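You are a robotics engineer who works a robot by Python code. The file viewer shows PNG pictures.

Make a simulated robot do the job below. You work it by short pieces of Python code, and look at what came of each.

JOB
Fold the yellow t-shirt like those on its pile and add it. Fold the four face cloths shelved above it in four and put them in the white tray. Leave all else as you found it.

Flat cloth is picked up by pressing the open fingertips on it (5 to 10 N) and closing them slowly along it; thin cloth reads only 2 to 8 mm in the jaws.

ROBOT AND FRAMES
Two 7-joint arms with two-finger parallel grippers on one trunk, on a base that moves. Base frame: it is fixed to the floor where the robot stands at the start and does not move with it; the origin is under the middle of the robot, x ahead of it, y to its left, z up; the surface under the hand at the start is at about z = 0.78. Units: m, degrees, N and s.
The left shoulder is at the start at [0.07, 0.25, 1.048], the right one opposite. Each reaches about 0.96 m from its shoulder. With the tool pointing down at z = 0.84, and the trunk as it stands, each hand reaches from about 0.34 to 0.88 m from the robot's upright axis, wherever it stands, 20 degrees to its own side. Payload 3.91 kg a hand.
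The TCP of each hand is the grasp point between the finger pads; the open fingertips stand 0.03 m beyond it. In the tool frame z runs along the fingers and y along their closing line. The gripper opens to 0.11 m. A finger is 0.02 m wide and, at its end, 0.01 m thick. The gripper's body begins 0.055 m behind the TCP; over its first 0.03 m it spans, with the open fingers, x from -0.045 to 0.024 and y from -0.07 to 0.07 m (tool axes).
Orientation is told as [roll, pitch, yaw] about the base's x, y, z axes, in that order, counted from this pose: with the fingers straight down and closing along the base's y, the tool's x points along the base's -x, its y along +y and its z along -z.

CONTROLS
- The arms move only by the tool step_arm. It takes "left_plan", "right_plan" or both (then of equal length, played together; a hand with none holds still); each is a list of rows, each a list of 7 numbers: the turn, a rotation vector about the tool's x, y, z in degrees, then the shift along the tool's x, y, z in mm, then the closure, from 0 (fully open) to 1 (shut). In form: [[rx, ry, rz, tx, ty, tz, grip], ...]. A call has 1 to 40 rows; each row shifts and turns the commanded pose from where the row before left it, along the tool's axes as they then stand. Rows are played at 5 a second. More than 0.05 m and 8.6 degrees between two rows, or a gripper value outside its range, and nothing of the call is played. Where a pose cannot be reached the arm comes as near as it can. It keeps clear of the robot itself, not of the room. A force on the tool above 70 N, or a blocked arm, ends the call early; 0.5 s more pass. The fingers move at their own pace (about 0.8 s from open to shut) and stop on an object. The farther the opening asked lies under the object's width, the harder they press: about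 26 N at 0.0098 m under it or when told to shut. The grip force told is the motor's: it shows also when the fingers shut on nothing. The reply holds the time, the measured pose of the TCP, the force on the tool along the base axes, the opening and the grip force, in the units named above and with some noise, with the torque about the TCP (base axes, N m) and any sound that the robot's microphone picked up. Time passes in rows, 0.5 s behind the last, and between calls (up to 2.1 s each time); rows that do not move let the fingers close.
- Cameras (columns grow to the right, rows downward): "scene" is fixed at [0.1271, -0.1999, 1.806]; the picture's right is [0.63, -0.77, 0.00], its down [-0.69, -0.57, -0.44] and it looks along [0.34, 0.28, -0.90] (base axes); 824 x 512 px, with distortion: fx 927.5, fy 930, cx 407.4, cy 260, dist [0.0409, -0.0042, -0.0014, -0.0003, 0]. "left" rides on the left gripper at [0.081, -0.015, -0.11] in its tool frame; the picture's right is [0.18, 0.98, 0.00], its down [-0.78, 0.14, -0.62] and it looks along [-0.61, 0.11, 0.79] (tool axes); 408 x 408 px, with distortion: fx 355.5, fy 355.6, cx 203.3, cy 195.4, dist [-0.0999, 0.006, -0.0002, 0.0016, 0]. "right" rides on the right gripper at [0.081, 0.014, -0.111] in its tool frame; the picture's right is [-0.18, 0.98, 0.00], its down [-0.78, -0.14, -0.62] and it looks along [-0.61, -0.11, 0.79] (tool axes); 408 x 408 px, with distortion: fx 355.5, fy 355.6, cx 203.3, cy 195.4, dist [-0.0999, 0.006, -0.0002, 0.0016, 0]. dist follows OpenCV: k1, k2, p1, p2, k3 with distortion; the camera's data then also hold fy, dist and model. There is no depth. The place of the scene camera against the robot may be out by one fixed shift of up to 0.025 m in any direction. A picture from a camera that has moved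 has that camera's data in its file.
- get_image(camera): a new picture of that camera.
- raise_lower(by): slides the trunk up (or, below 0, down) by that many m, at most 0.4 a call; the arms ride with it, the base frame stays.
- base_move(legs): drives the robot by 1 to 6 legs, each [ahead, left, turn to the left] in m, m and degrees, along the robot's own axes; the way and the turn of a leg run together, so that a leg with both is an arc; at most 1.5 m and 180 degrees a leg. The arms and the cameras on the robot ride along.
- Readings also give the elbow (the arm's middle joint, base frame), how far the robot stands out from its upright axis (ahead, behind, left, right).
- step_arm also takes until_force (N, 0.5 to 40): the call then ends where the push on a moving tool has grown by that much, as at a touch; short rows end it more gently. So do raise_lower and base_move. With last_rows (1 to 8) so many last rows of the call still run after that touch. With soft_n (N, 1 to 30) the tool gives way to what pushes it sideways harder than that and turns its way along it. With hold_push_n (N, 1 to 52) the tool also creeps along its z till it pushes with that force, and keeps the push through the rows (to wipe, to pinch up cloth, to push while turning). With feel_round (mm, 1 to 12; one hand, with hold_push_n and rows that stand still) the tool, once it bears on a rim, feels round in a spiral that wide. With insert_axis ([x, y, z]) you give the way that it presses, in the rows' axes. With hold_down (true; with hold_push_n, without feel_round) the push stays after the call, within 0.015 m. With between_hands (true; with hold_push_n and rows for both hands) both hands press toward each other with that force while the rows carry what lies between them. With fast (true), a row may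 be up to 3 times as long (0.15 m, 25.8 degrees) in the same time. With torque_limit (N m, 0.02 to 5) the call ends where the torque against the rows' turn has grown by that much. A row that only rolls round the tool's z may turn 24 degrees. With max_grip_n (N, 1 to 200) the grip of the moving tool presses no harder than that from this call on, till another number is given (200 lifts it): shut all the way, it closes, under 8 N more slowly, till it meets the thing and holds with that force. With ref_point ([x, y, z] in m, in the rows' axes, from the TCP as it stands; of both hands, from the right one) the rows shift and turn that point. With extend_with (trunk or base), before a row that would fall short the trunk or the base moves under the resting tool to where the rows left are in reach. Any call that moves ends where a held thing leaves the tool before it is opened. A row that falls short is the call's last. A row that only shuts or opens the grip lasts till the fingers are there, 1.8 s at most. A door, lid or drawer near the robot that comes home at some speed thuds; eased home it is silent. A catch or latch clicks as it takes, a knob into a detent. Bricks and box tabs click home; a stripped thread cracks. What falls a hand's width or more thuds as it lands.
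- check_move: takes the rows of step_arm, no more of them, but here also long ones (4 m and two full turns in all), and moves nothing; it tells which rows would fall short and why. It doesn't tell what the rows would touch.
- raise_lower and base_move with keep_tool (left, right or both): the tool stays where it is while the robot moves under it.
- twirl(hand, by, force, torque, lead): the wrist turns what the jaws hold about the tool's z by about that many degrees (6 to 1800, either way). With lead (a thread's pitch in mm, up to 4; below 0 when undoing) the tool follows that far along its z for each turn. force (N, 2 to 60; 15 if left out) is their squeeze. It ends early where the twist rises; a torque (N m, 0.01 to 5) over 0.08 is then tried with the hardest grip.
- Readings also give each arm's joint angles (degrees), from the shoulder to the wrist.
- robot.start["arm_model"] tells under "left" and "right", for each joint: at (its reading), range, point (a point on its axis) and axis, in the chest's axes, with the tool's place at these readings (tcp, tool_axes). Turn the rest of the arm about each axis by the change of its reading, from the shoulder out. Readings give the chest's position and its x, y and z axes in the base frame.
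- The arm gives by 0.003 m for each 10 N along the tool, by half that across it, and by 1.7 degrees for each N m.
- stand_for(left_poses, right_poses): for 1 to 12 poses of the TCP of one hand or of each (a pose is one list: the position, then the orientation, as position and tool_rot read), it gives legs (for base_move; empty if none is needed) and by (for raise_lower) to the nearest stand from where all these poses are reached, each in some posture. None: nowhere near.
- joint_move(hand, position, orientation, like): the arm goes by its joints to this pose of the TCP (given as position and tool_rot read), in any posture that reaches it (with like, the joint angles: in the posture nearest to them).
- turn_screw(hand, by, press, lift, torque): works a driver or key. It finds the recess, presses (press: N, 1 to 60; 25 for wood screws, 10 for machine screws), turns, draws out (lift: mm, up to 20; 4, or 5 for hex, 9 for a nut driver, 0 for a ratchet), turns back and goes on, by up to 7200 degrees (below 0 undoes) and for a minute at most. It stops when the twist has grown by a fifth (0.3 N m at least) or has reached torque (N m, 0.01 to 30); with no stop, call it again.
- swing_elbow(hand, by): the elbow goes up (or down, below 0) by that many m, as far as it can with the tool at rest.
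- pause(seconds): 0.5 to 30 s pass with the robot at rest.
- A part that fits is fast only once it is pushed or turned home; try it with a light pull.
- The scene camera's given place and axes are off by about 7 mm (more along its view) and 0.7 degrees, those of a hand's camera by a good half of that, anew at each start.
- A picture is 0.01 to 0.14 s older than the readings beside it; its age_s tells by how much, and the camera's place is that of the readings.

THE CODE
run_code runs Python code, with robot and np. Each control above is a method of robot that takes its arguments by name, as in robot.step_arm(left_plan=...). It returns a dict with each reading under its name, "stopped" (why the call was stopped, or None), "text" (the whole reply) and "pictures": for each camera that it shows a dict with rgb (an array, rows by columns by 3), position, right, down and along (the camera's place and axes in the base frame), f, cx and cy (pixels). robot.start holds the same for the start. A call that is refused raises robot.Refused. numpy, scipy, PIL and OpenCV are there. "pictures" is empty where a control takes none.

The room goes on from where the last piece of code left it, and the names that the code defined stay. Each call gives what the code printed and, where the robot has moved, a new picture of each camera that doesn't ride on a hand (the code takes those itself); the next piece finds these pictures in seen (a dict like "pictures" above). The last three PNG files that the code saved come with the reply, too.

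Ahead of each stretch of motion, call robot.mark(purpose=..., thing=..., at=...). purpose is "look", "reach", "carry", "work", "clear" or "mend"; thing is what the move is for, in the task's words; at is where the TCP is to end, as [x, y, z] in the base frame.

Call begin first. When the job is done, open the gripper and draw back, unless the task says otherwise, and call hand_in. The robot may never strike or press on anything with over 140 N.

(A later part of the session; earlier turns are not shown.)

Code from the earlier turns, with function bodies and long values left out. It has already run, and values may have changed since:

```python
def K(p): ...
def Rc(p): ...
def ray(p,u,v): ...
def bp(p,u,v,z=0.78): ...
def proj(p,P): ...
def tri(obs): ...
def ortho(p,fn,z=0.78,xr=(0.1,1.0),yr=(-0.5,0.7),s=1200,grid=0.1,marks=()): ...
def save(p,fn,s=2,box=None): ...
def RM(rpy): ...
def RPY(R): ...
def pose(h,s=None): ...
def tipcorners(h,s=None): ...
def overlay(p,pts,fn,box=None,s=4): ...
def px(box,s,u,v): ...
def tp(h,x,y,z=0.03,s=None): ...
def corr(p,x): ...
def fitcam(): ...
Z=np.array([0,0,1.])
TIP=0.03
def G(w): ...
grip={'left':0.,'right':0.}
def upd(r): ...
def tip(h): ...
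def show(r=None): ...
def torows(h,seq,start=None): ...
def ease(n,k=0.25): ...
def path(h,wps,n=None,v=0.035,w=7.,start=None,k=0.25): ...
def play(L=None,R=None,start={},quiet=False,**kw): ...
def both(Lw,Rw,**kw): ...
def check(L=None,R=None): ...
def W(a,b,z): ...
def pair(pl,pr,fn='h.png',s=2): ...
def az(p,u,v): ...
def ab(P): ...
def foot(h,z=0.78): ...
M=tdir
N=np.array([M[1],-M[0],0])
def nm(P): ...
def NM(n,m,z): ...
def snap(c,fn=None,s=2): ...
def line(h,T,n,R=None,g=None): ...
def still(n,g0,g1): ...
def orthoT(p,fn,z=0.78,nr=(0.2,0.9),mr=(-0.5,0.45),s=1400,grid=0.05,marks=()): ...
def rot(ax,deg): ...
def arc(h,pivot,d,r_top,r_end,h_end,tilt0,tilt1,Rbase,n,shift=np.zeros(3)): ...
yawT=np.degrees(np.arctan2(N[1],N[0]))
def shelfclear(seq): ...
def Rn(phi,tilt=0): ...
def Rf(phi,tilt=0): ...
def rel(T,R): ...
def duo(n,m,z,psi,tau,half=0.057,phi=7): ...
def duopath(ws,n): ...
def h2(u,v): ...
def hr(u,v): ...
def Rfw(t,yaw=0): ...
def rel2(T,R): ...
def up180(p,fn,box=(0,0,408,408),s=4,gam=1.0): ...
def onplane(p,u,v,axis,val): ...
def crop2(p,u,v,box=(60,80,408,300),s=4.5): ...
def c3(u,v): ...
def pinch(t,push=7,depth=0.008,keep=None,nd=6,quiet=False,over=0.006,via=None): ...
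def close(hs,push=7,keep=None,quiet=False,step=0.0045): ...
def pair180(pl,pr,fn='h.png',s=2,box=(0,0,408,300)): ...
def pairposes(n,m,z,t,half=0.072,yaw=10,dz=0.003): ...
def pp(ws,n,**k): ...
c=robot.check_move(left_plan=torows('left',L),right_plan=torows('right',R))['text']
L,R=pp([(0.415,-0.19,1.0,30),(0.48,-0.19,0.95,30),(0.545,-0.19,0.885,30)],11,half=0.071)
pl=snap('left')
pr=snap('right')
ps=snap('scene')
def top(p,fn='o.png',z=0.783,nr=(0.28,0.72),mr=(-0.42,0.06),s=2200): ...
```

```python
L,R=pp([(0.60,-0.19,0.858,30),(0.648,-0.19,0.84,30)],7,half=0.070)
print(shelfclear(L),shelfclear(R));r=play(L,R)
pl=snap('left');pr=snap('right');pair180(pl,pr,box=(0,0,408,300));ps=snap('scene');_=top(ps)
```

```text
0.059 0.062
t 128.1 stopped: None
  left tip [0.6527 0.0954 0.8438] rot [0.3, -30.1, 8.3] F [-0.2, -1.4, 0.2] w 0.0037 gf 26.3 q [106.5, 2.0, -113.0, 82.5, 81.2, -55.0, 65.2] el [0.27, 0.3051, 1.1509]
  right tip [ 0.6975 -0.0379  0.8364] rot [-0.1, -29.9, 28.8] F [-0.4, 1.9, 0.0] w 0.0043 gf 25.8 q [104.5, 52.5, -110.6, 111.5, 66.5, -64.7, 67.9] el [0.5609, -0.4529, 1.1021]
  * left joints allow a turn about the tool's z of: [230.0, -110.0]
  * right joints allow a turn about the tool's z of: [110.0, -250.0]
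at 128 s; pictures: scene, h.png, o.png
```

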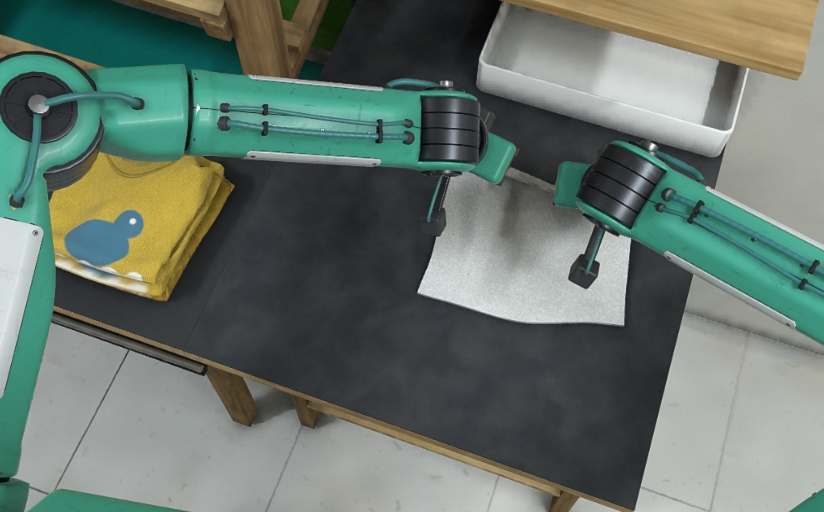

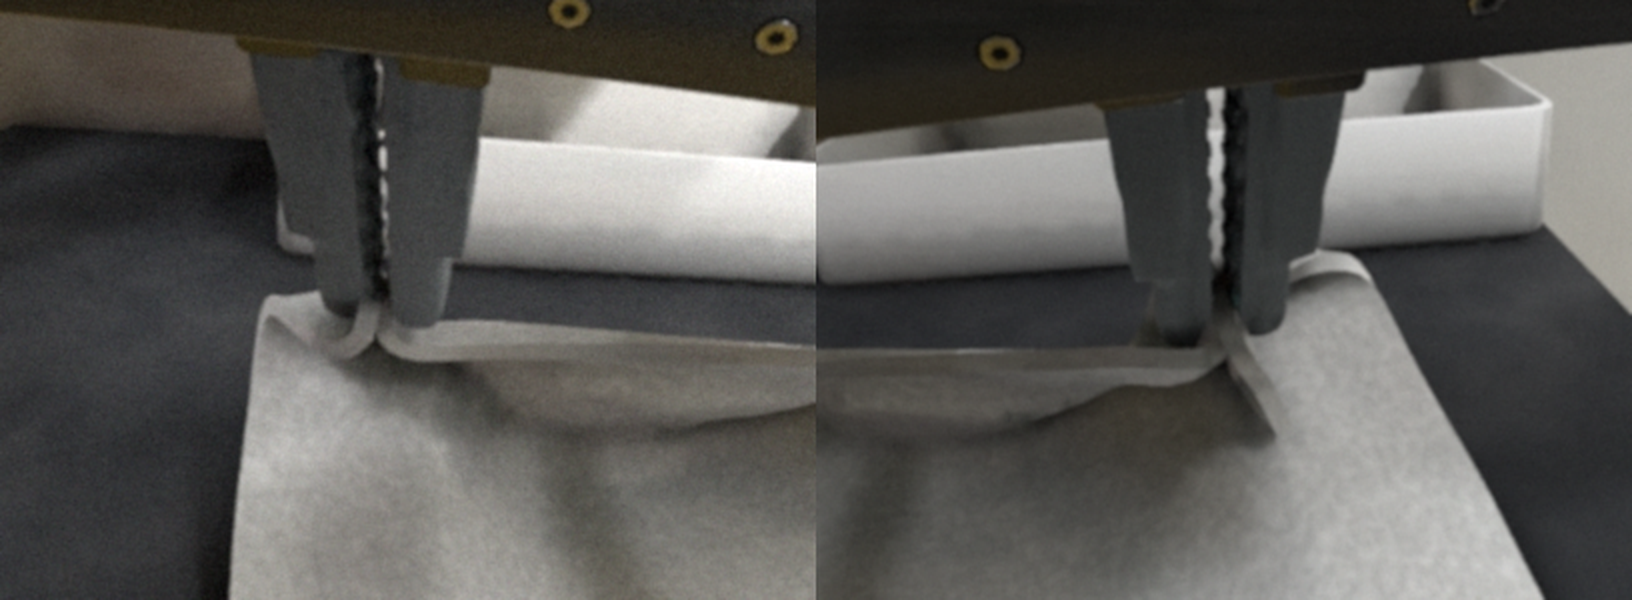

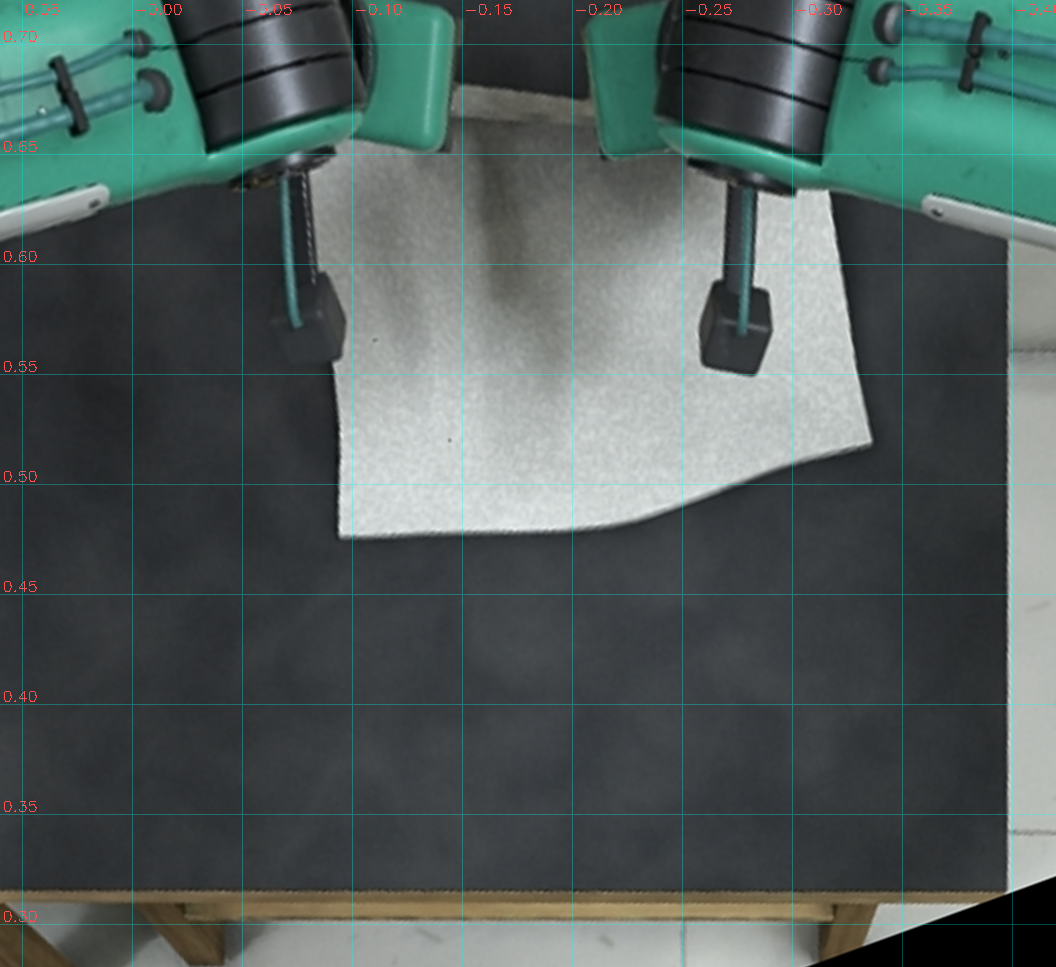

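```python
L=path('left',[(NM(0.605,-0.126,0.872),Rfw(33,-8),1.),(NM(0.54,-0.135,0.852),Rfw(37,-4),1.),(NM(0.498,-0.139,0.806),Rfw(40,-2),1.)],n=11)
R=path('right',[(NM(0.615,-0.265,0.866),Rfw(33,12),1.),(NM(0.56,-0.272,0.846),Rfw(37,16),1.),(NM(0.523,-0.276,0.80),Rfw(40,18),1.)],n=11)
c=robot.check_move(left_plan=torows('left',L),right_plan=torows('right',R))['text'];print(c)
if 'every row' in c:
    r=play(L,R)
    pl=snap('left');pr=snap('right');pair180(pl,pr,box=(0,0,408,300));ps=snap('scene');_=top(ps)
```

```text
every row is in reach
t 130.8 stopped: None
  left tip [0.5166 0.0291 0.8055] rot [0.2, -39.8, 16.8] F [-0.6, 0.4, 0.3] w 0.0037 gf 26.1 q [109.4, -0.9, -117.5, 111.7, 55.6, -66.8, 112.8] el [0.2752, 0.2851, 1.1703]
  right tip [ 0.5839 -0.0929  0.8003] rot [0.2, -39.7, 36.6] F [-0.3, 0.6, 0.3] w 0.0043 gf 26.1 q [99.4, 65.2, -115.6, 137.0, 39.2, -63.5, 80.9] el [0.5269, -0.5311, 1.068]
  * left joints allow a turn about the tool's z of: [110.0, -130.0]
  * right joints allow a turn about the tool's z of: [100.0, -270.0]
at 131 s; pictures: scene, h.png, o.png
```

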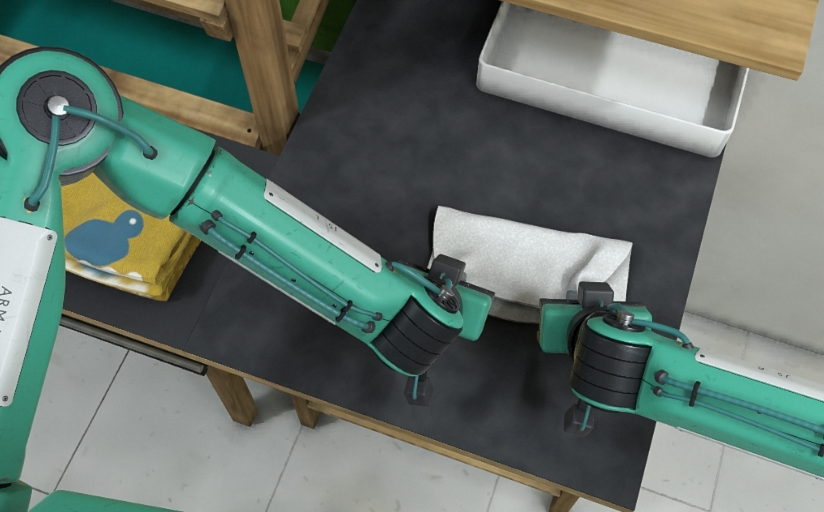

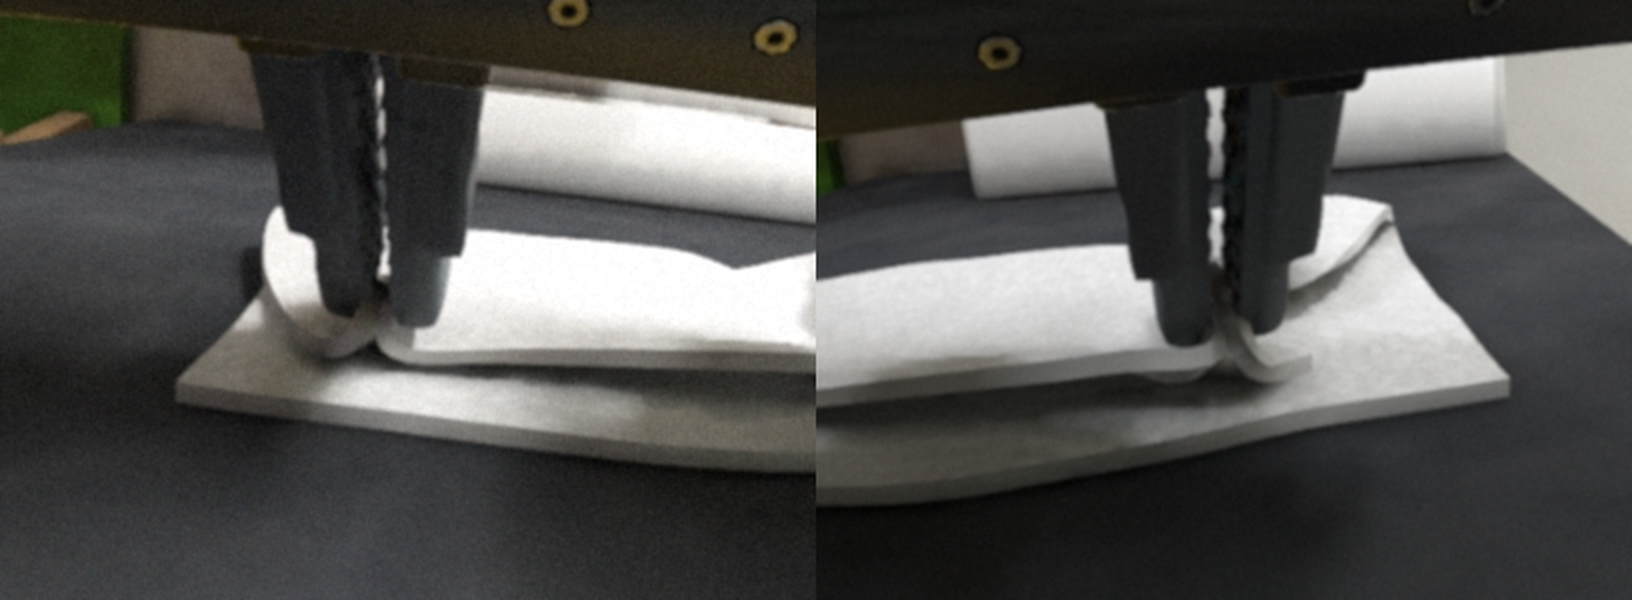

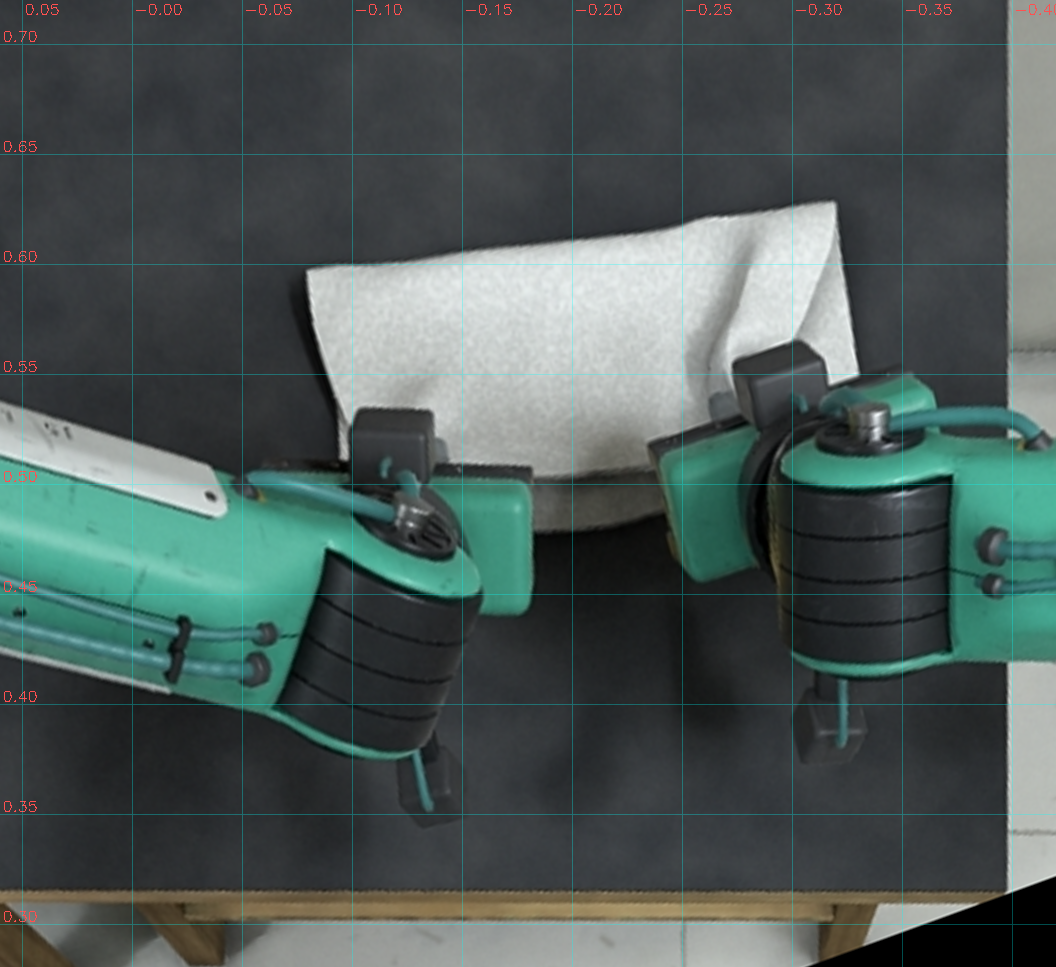

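```python
def letgo(h,T,R,out,w,n=5):
    seq=[]
    for wi in np.linspace(0.004,w,n+1)[1:]: seq.append((T+out*(wi-0.004)/2,R,G(wi)))
    return seq
Rl=Rfw(40,-2);Rr=Rfw(40,16);TL=NM(0.486,-0.139,0.7975);TR=NM(0.511,-0.277,0.7915)
L=path('left',[(TL,Rl,1.)],n=3)+letgo('left',TL,Rl,Rl[:,1],0.04)
R=path('right',[(TR,Rr,1.)],n=3)+letgo('right',TR,Rr,-Rr[:,1],0.058)
r=play(L,R)
def RV(yaw=0,lean=0,t=0): return rot(Z,yaw)@rot(N,-lean)@rot(M,-t)@RM([0,0,yawT])  # lean>0: body toward +m
robot.mark(purpose='clear',thing='white face cloth: first fold',at=NM(0.42,0.03,0.95).tolist())
L=path('left',[(L[-1][0]+[0,0,0.03]-0.01*N,Rl,None),(NM(0.44,0.07,0.95),Rfw(35,-10),None)],n=9)
R=path('right',[(R[-1][0]+[0,0,0.03]-0.005*N,Rr,None),(NM(0.565,-0.315,0.835),RV(8,-8,10),G(0.042))],n=9)
robot.mark(purpose='reach',thing='white face cloth: right end',at=NM(0.565,-0.315,0.815).tolist())
r=play(L,R)
pr=snap('right');ps=snap('scene');_=top(ps);overlay(pr,foot('right',0.785),'a.png',None,2)
```

```text
t 133.0 stopped: None
  left tip [0.5    0.0425 0.7973] rot [-0.1, -40.2, 16.8] F [-1.0, 0.4, 0.4] w 0.0399 gf 0.0 q [109.3, 1.1, -119.1, 115.3, 52.5, -66.9, 115.3] el [0.268, 0.2978, 1.1692]
  right tip [ 0.5885 -0.1198  0.7908] rot [0.0, -40.0, 35.2] F [-0.2, 0.3, 1.1] w 0.0576 gf 0.0 q [98.7, 69.7, -117.1, 137.9, 36.7, -62.4, 79.8] el [0.5089, -0.557, 1.0599]
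  * left joints allow a turn about the tool's z of: [110.0, -140.0]
  * right joints allow a turn about the tool's z of: [100.0, -260.0]
t 136.4 stopped: None
  left tip [0.3932 0.2086 0.9501] rot [-0.1, -35.0, 9.1] F [-0.5, 0.5, 0.2] w 0.0399 gf 0.0 q [129.2, 40.2, -116.2, 132.3, 77.1, -58.3, 75.7] el [0.0282, 0.452, 1.238]
  right tip [ 0.6375 -0.1161  0.8356] rot [8.1, -10.2, 25.0] F [0.2, 0.2, 0.2] w 0.0417 gf 0.2 q [108.2, 62.9, -111.1, 114.4, 91.6, -69.7, 55.3] el [0.5301, -0.5201, 1.0999]
  * left joints allow a turn about the tool's z of: [250.0, -100.0]
  * right joints allow a turn about the tool's z of: [110.0, -220.0]
at 136 s; pictures: scene, o.png, a.png
```

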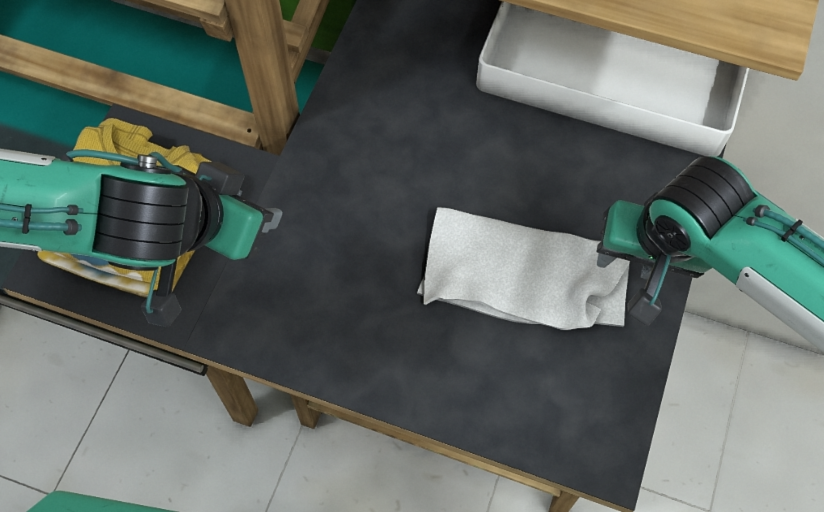

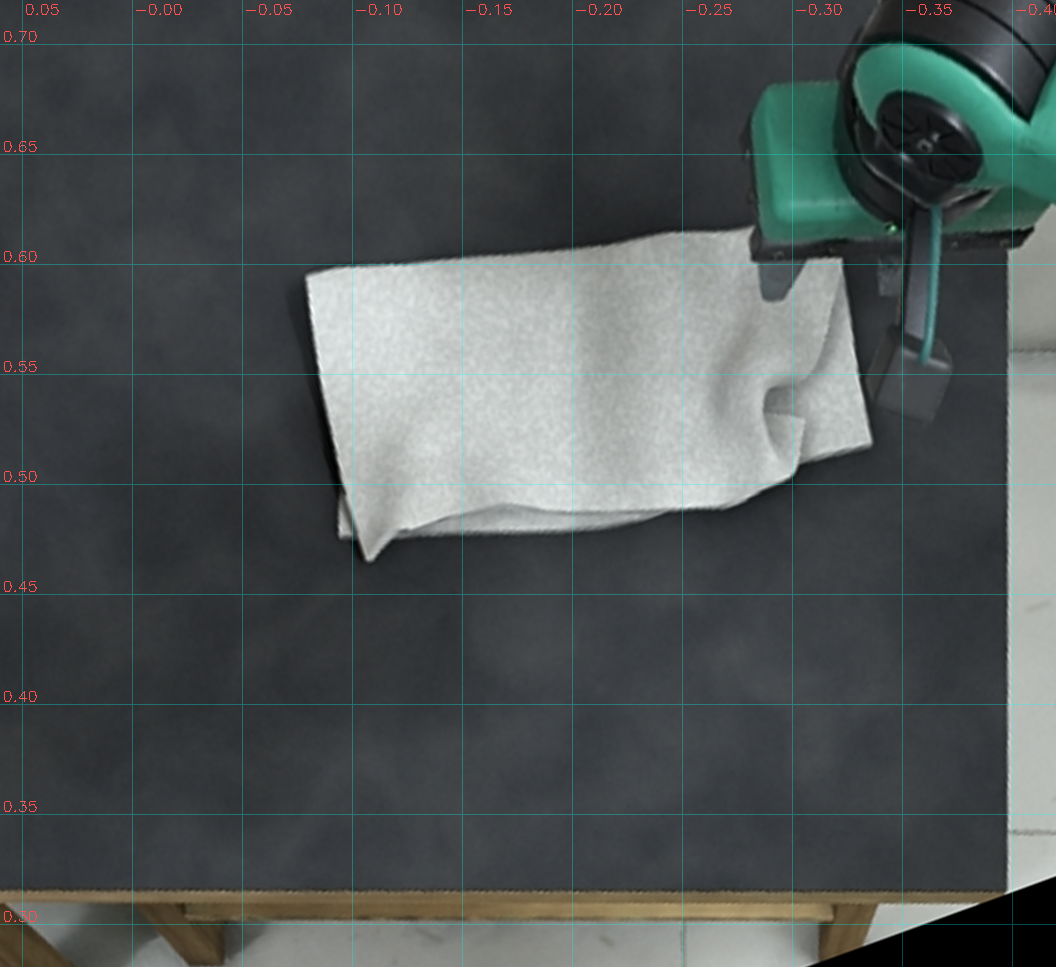

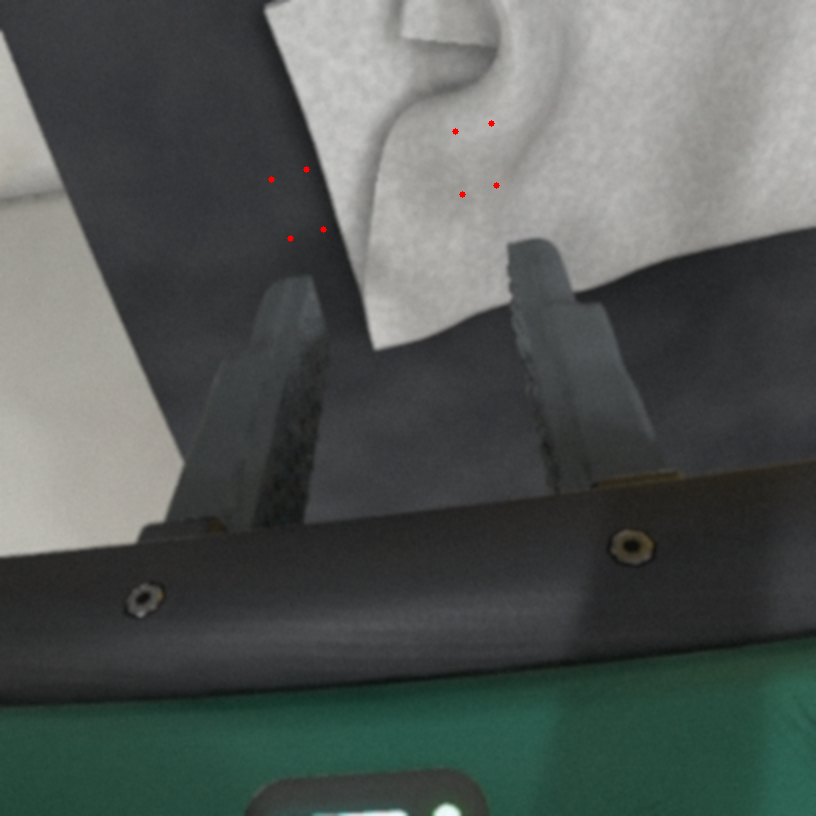

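```python
robot.mark(purpose='work',thing='white face cloth: smooth rucked corner',at=NM(0.503,-0.328,0.815).tolist())
Rs=RV(8,0,5)
play(R=path('right',[(NM(0.525,-0.298,0.82),Rs,1.),(NM(0.514,-0.294,0.80),Rs,1.)],n=5),quiet=True)
r=play(R=line('right',NM(0.514,-0.294,0.778),5,Rs),until_force=2.5)
T,_=tip('right')
seq=line('right',T+(-0.012*N-0.033*M),7,Rs)
r=play(R=seq,hold_push_n=3)
T,_=tip('right')
r=play(R=path('right',[(T+[0,0,0.018],Rs,1.),(NM(0.55,-0.32,0.835),RV(8,-8,10),G(0.042))],n=6))
pr=snap('right');ps=snap('scene');_=top(ps);overlay(pr,foot('right',0.785),'a.png',None,2)
```

```text
t 139.4 stopped: stopped in row 5 (right hand): the force on the tool changed by as much as was asked; the commanded pose now lies on the row's line, as far along as the tool got
  left tip [0.393  0.2088 0.95  ] rot [-0.2, -35.0, 9.2] F [-0.4, 0.5, 0.3] w 0.0399 gf 0.1 q [129.2, 40.2, -116.1, 132.2, 77.3, -58.3, 75.6] el [0.0271, 0.4521, 1.2381]
  right tip [ 0.5814 -0.1129  0.7862] rot [-0.2, -5.1, 27.3] F [0.2, 1.0, 2.5] w 0.0 gf 20.1 q [105.9, 56.7, -115.3, 119.8, 86.7, -73.4, 65.5] el [0.55, -0.4812, 1.1]
  * right joints allow a turn about the tool's z of: [100.0, -230.0]
  * stopped in row 5 (right hand): the force on the tool changed by as much as was asked; the commanded pose now lies on the row's line, as far along as the tool got
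t 141.3 stopped: None
  left tip [0.3932 0.2085 0.9501] rot [-0.1, -35.0, 9.2] F [-0.4, 0.5, 0.2] w 0.0399 gf 0.0 q [129.3, 40.2, -116.1, 132.2, 77.3, -58.3, 75.6] el [0.0271, 0.4521, 1.2381]
  right tip [ 0.5807 -0.1481  0.7838] rot [-0.1, -5.0, 26.8] F [0.2, 0.1, 0.0] w 0.0 gf 20.6 q [106.2, 62.5, -115.8, 122.5, 85.4, -74.2, 63.3] el [0.5331, -0.517, 1.0911]
  * right joints allow a turn about the tool's z of: [110.0, -230.0]
t 142.9 stopped: None
  left tip [0.3932 0.2085 0.9501] rot [-0.1, -35.0, 9.1] F [-0.3, 0.7, 0.1] w 0.0399 gf 0.1 q [129.3, 40.2, -116.1, 132.2, 77.3, -58.3, 75.6] el [0.0271, 0.4521, 1.2381]
  right tip [ 0.6235 -0.1255  0.8349] rot [8.2, -10.0, 25.3] F [-0.2, 0.4, 0.1] w 0.042 gf 0.0 q [107.4, 64.9, -109.7, 117.2, 90.9, -70.8, 56.0] el [0.5232, -0.531, 1.0929]
  * right joints allow a turn about the tool's z of: [110.0, -220.0]
at 143 s; pictures: scene, o.png, a.png
```

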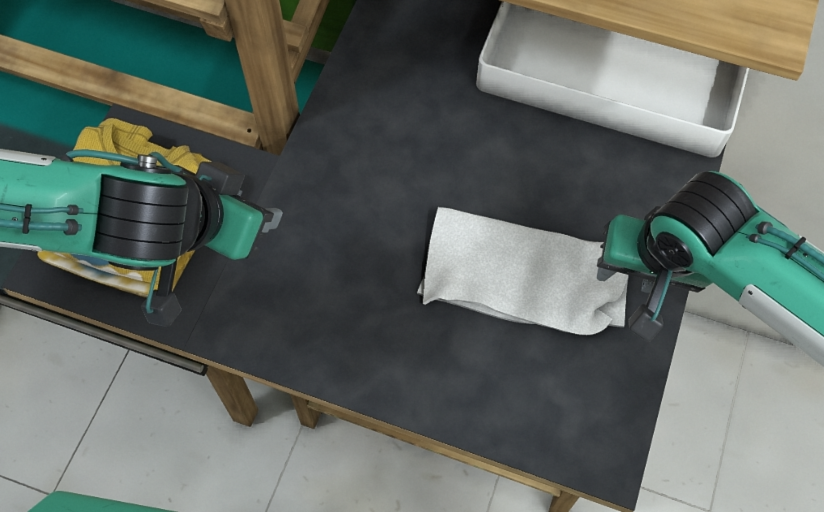

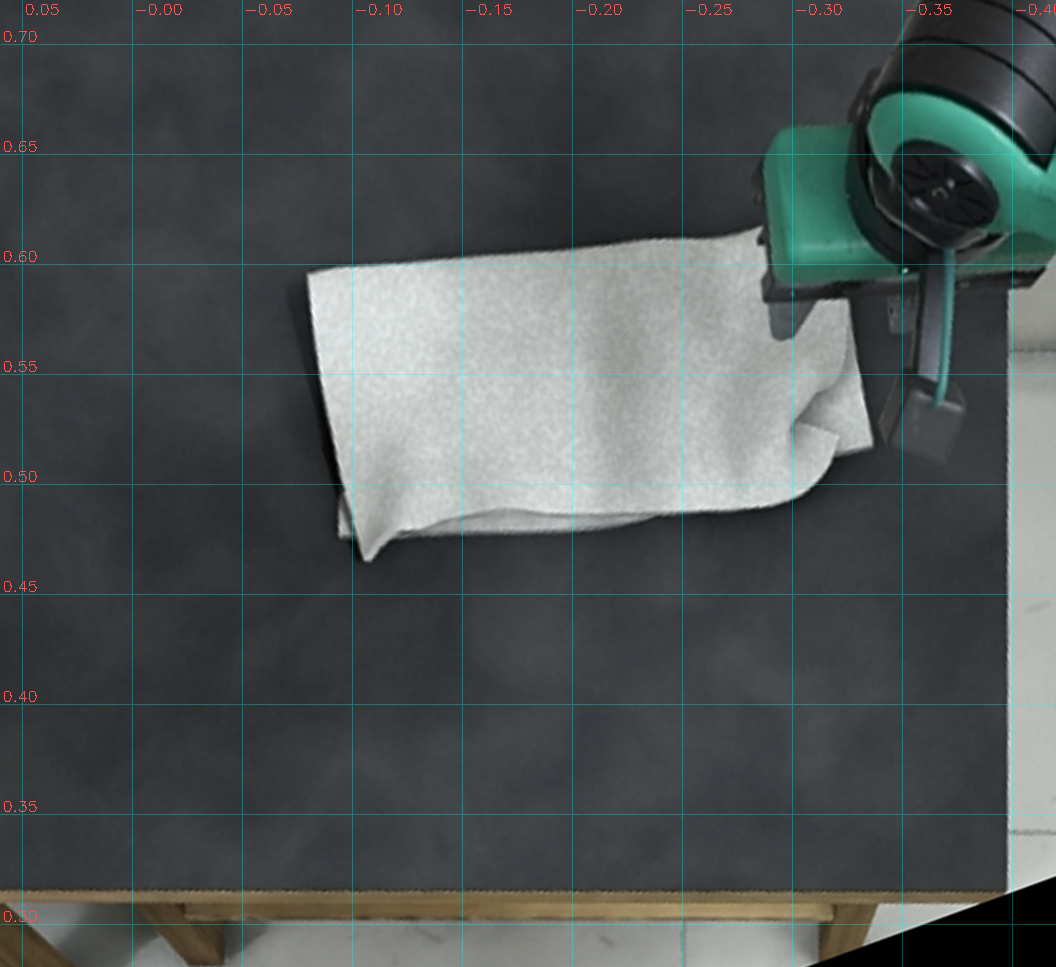

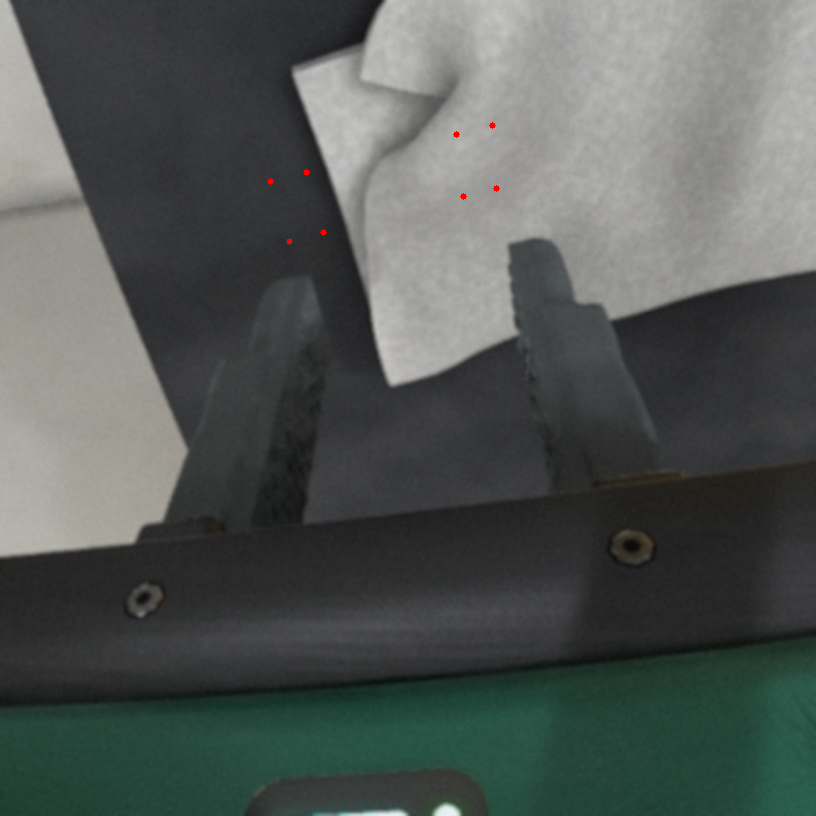

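```python
Yw=7;D=rot(Z,Yw)@M
grip['right']=G(0.042)
robot.mark(purpose='reach',thing='white face cloth: right end',at=NM(0.565,-0.311,0.812).tolist())
r=pinch({'right':(NM(0.565,-0.311,0.783),RV(Yw,-8,3))},keep={'right':D*0.9},nd=8)
pr=snap('right','a.png')
```

```text
touch {'right': [0.565, -0.311, 0.783]} stopped in row 8 (right hand): t
t 148.8 stopped: None
  left tip [0.3931 0.2083 0.9502] rot [-0.1, -35.0, 9.1] F [-0.7, 0.6, 0.4] w 0.0399 gf 0.1 q [129.2, 40.2, -116.2, 132.2, 77.2, -58.3, 75.7] el [0.0279, 0.452, 1.2381]
  right tip [ 0.6291 -0.0983  0.7811] rot [7.7, -2.7, 25.3] F [1.2, -4.4, 5.6] w 0.0122 gf 23.5 q [101.3, 57.3, -111.1, 108.8, 94.3, -69.3, 54.5] el [0.5511, -0.483, 1.0829]
  * right joints allow a turn about the tool's z of: [120.0, -220.0]
[[0.564, -0.296, 0.781]]
at 149 s; pictures: scene, a.png
```

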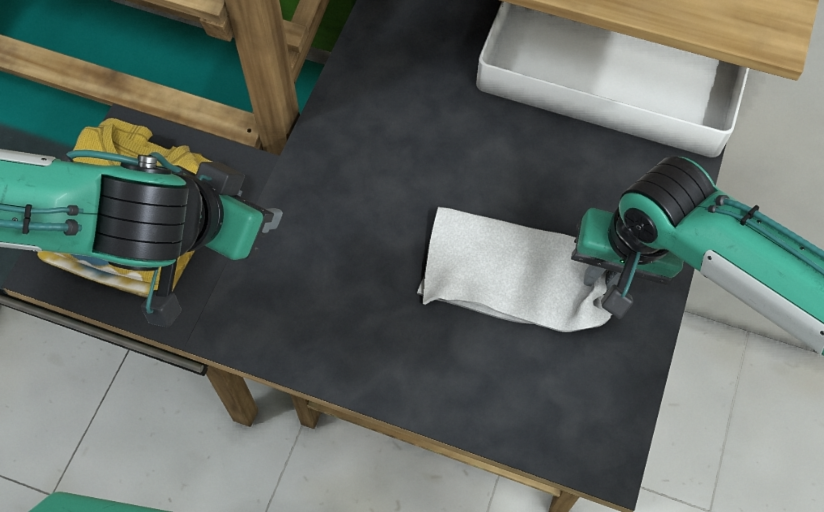

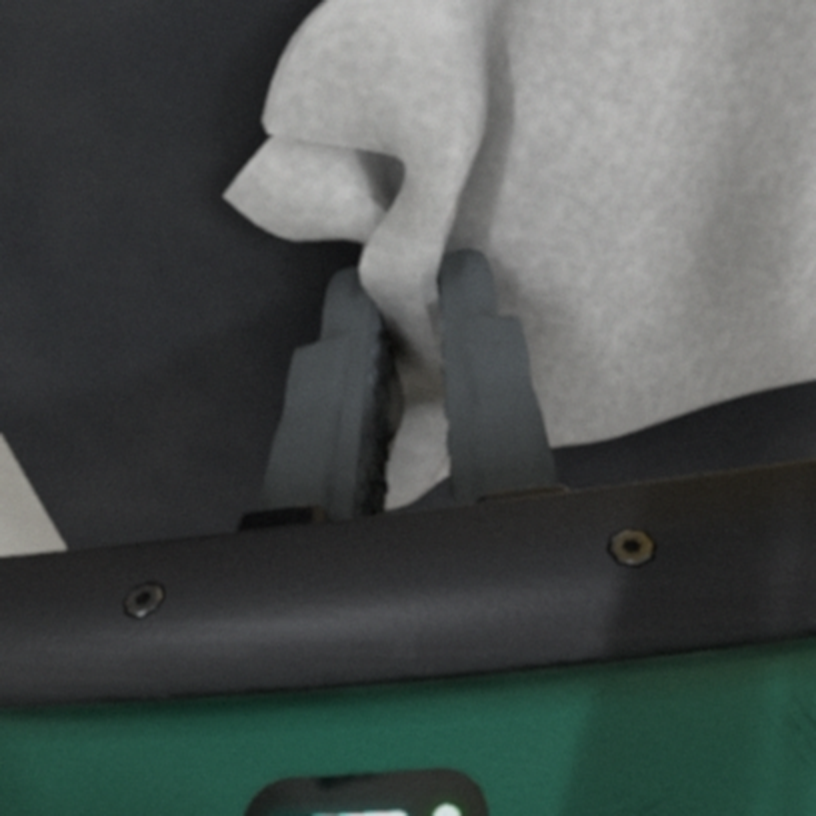

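```python
def foldpath(h,D,span,Yw,lean0,lean1,t=3,hend=0.03,n=13,sgn=1):
    T0,_=tip(h);r=span/2
    wp=[(0.06,0.30*r,0.08),(0.25,0.72*r,0.3),(0.52,0.98*r,0.55),(0.80,0.72*r+0.3*hend,0.82),(1.0,hend,1.0)]
    return path(h,[(T0+D*span*u+Z*z,RV(Yw,sgn*(lean0+(lean1-lean0)*k),t),1.) for u,z,k in wp],n=n)
R=foldpath('right',D,0.168,Yw,-8,40,hend=0.03,n=14)
print(shelfclear(R),nm(R[-1][0]));c=robot.check_move(right_plan=torows('right',R))['text'];print(c)
if 'every row' in c:
    robot.mark(purpose='work',thing='white face cloth: second fold',at=(R[-1][0]-R[-1][1][:,2]*TIP).tolist())
    r=play(R=R);pr=snap('right');pl=snap('left');pair180(pl,pr);ps=snap('scene');_=top(ps,z=0.79)
```

```text
0.035 [ 0.543 -0.129  0.811]
every row is in reach
t 152.7 stopped: None
  left tip [0.3926 0.2097 0.9501] rot [-0.2, -35.1, 9.2] F [-0.7, 0.7, 0.3] w 0.0399 gf 0.1 q [129.3, 40.2, -116.1, 132.3, 77.2, -58.4, 75.8] el [0.0269, 0.452, 1.238]
  right tip [0.555  0.0547 0.8098] rot [-39.7, -2.6, 28.0] F [0.1, -0.4, -0.2] w 0.0128 gf 24.9 q [104.6, 8.8, -118.6, 90.0, 95.0, -102.8, 78.8] el [0.5451, -0.158, 1.1351]
  * right joints allow a turn about the tool's z of: [90.0, -250.0]
at 153 s; pictures: scene, h.png, o.png
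```

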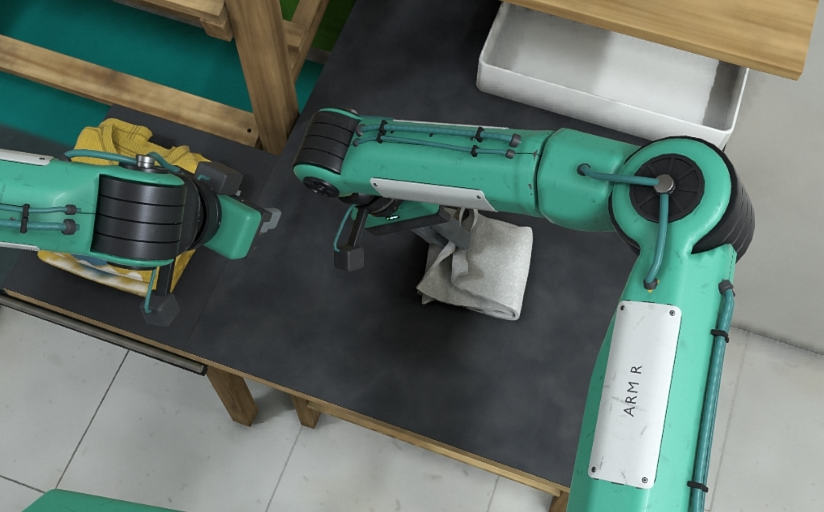

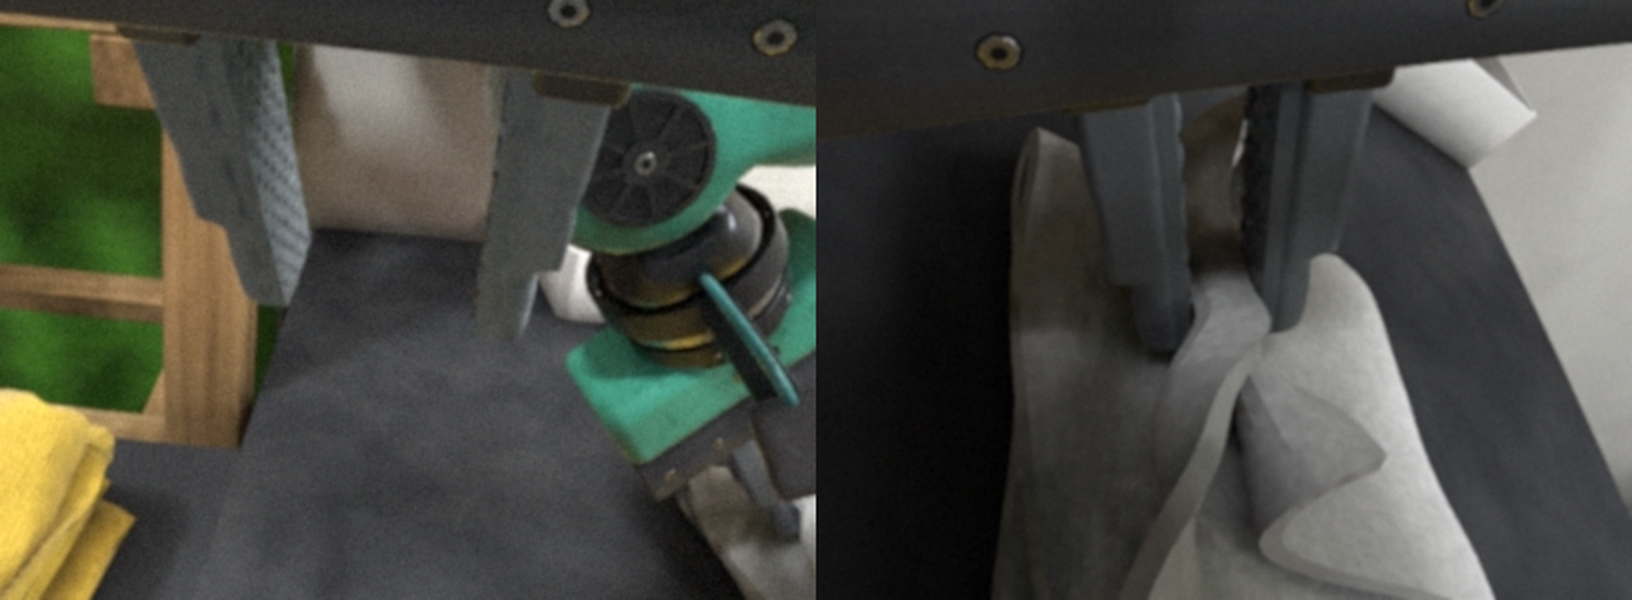

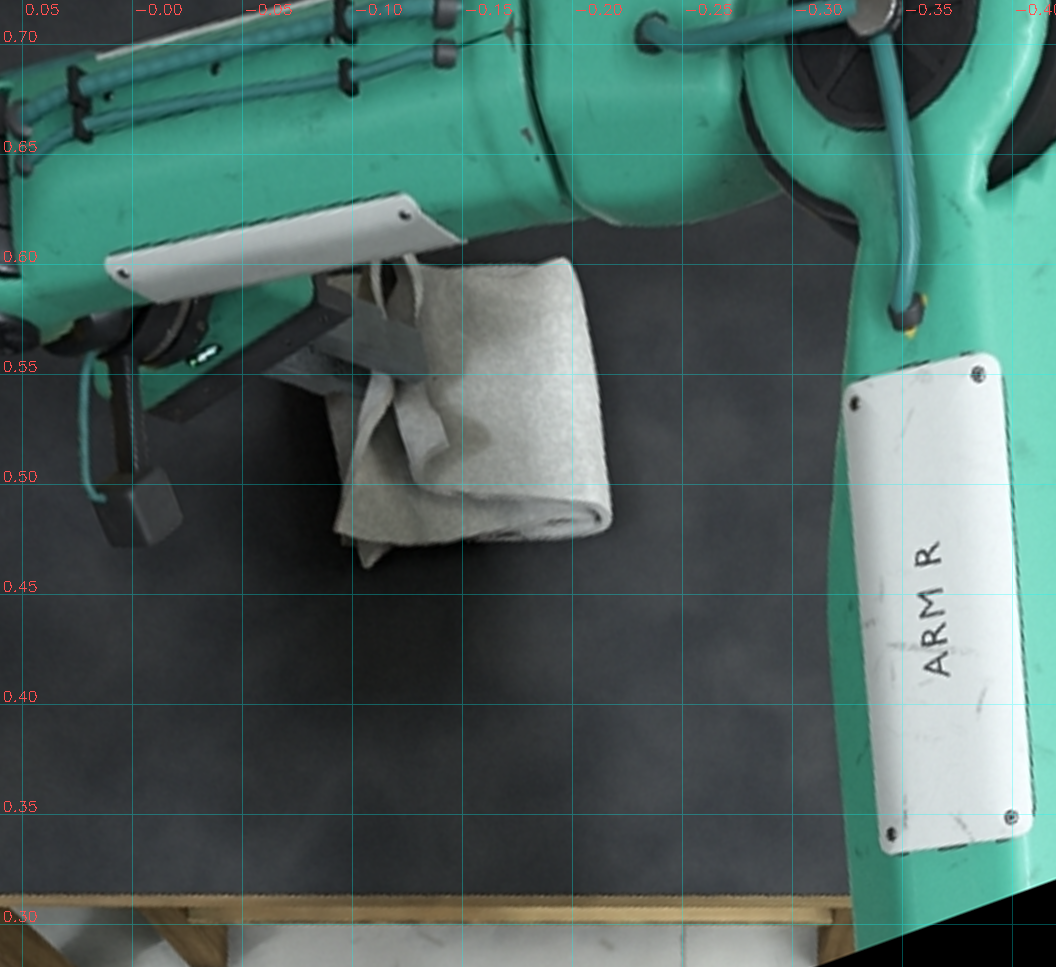

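```python
T,Rr=tip('right')
robot.mark(purpose='clear',thing='white face cloth: second fold',at=(T+0.04*D+[0,0,0.06]).tolist())
R=[(T+0.004*D,Rr,G(0.012)),(T+0.011*D+[0,0,0.001],Rr,G(0.024)),(T+0.020*D+[0,0,0.002],Rr,G(0.028)),(T+0.032*D+[0,0,0.004],Rr,G(0.028))]
R2=path('right',[(T+0.05*D+[0,0,0.03],RV(Yw,30,3),G(0.03)),(NM(0.543,-0.15,0.865),RV(Yw,5,3),G(0.04)),(NM(0.542,-0.2,0.84),RV(Yw,-12,3),G(0.046))],n=11,start=R[-1])
robot.mark(purpose='reach',thing='folded white face cloth: folded edge',at=NM(0.542,-0.2,0.815).tolist())
r=play(R=R+R2)
pr=snap('right');ps=snap('scene');_=top(ps,z=0.79);overlay(pr,foot('right',0.785),'a.png',None,2)
```

```text
t 156.2 stopped: None
  left tip [0.393  0.2087 0.9502] rot [-0.2, -35.0, 9.2] F [-0.7, 0.8, 0.1] w 0.0399 gf 0.1 q [129.2, 40.2, -116.2, 132.3, 77.1, -58.3, 75.8] el [0.028, 0.4517, 1.2379]
  right tip [ 0.5773 -0.0152  0.8401] rot [12.0, -2.9, 25.0] F [0.3, 0.1, 0.2] w 0.0467 gf 0.0 q [101.0, 49.5, -102.0, 111.0, 97.7, -71.9, 65.1] el [0.569, -0.431, 1.093]
  * right joints allow a turn about the tool's z of: [110.0, -230.0]
at 156 s; pictures: scene, o.png, a.png
```

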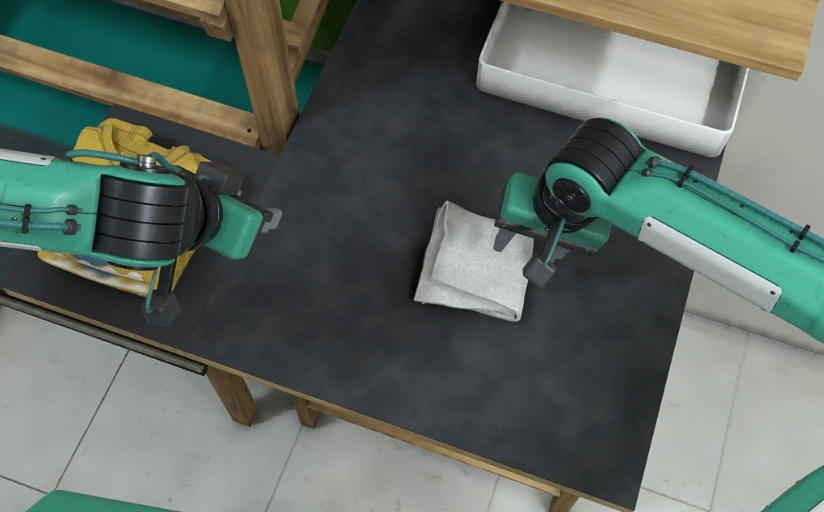

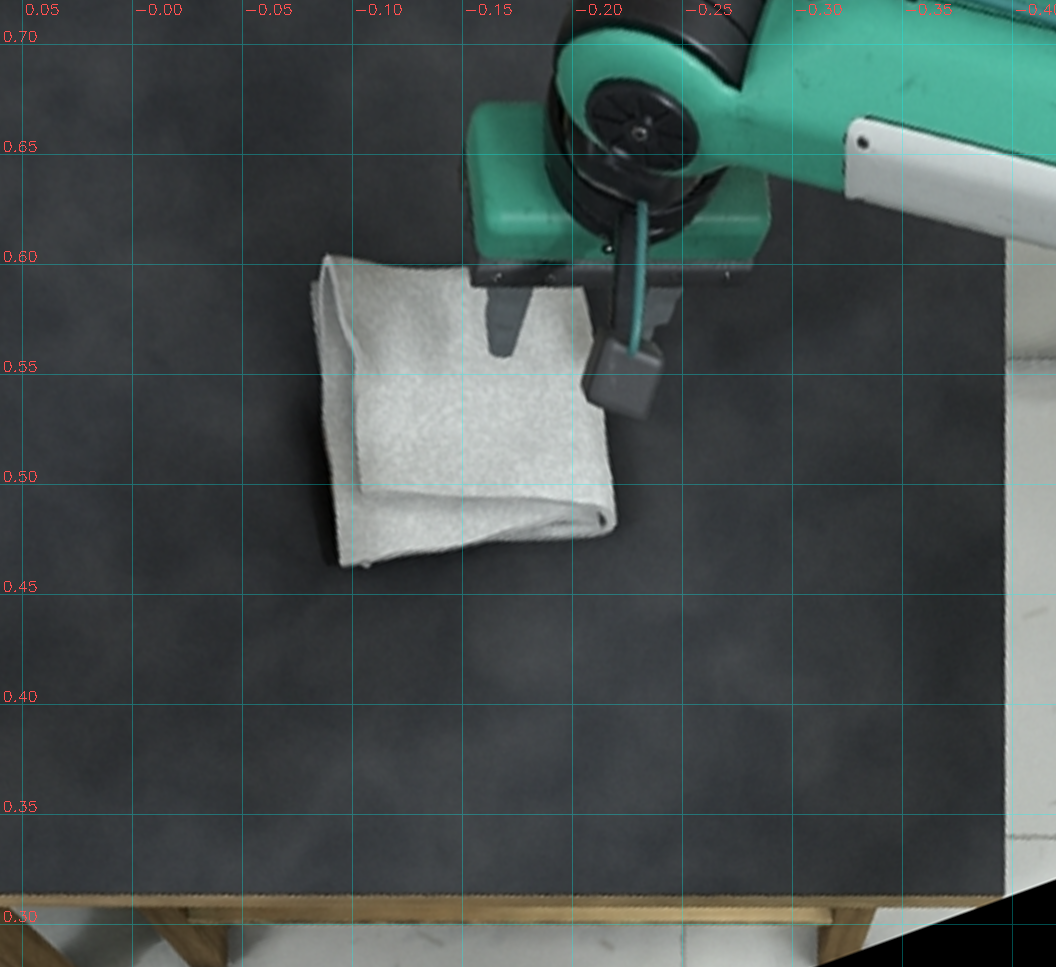

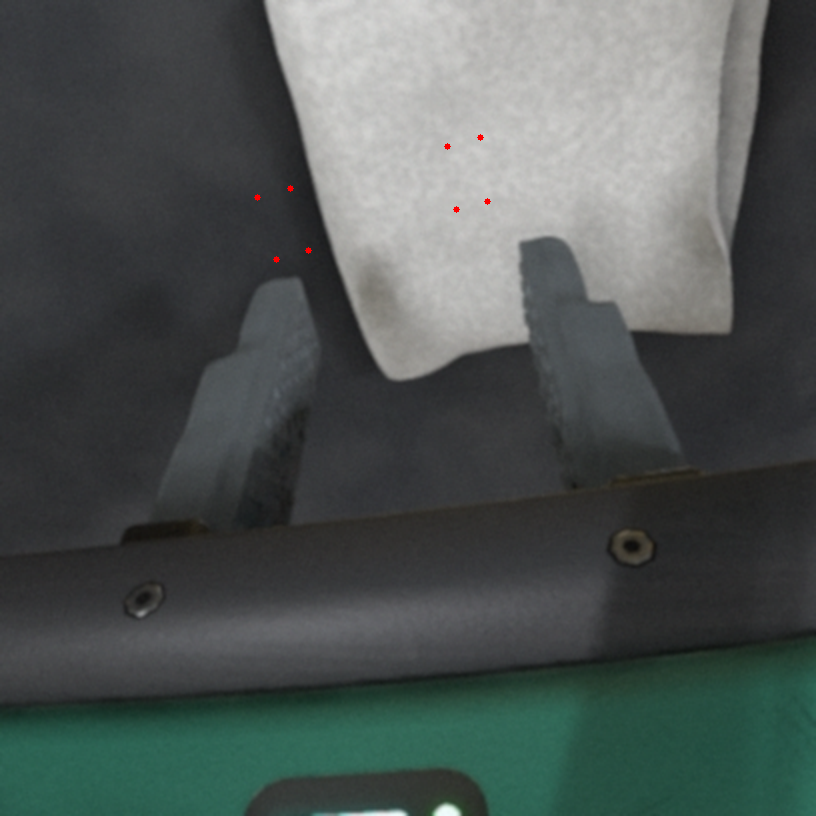

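```python
r=pinch({'right':(NM(0.54,-0.196,0.786),RV(Yw,-12,0))},keep={'right':D*0.8},nd=9)
pr=snap('right','a.png')
def RT(t,yaw=0): return rot(Z,yaw)@rot(M,-t)@RM([0,0,yawT-90])   # closing line fore-aft, fingers tipped forward by t
def wr(n,z,t,m,yaw=0): # pose from wrist centre
    R=RT(t,yaw);T=NM(n,m,z)+0.22*R[:,2];return (NM(T@N,m,T[2]),R,1.)
ms=-0.297
T,_=tip('right')
way=[(T+0.03*D+[0,0,0.06],RV(Yw-5,-22,0),1.),(NM(0.60,-0.21,0.915),rot(Z,45)@RT(45),1.),(NM(0.70,ms+0.01,0.95),RT(76,5),1.)]
ins=[wr(0.66,0.99,78,ms),wr(0.69,0.985,62,ms),wr(0.69,0.983,42,ms)]
print([nm(w[0]).tolist() for w in ins]);check(R=way+ins)
```

```text
touch {'right': [0.54, -0.197, 0.785]} stopped in row 9 (right hand): t
t 162.3 stopped: None
  left tip [0.3925 0.2087 0.9505] rot [-0.2, -35.1, 9.2] F [-0.5, 0.6, -0.2] w 0.0399 gf 0.0 q [129.1, 40.1, -116.2, 132.2, 77.1, -58.3, 75.7] el [0.028, 0.4517, 1.2379]
  right tip [0.5668 0.0021 0.7887] rot [11.8, 0.1, 25.6] F [-4.0, -3.6, 10.2] w 0.0094 gf 26.4 q [95.9, 45.8, -103.5, 108.0, 96.1, -69.1, 65.3] el [0.5791, -0.4042, 1.07]
  * right joints allow a turn about the tool's z of: [110.0, -230.0]
[[0.537, -0.181, 0.789]]
[[0.875, -0.297, 0.944], [0.884, -0.297, 0.882], [0.837, -0.297, 0.82]]
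every row is in reach
at 162 s; pictures: scene, a.png
```

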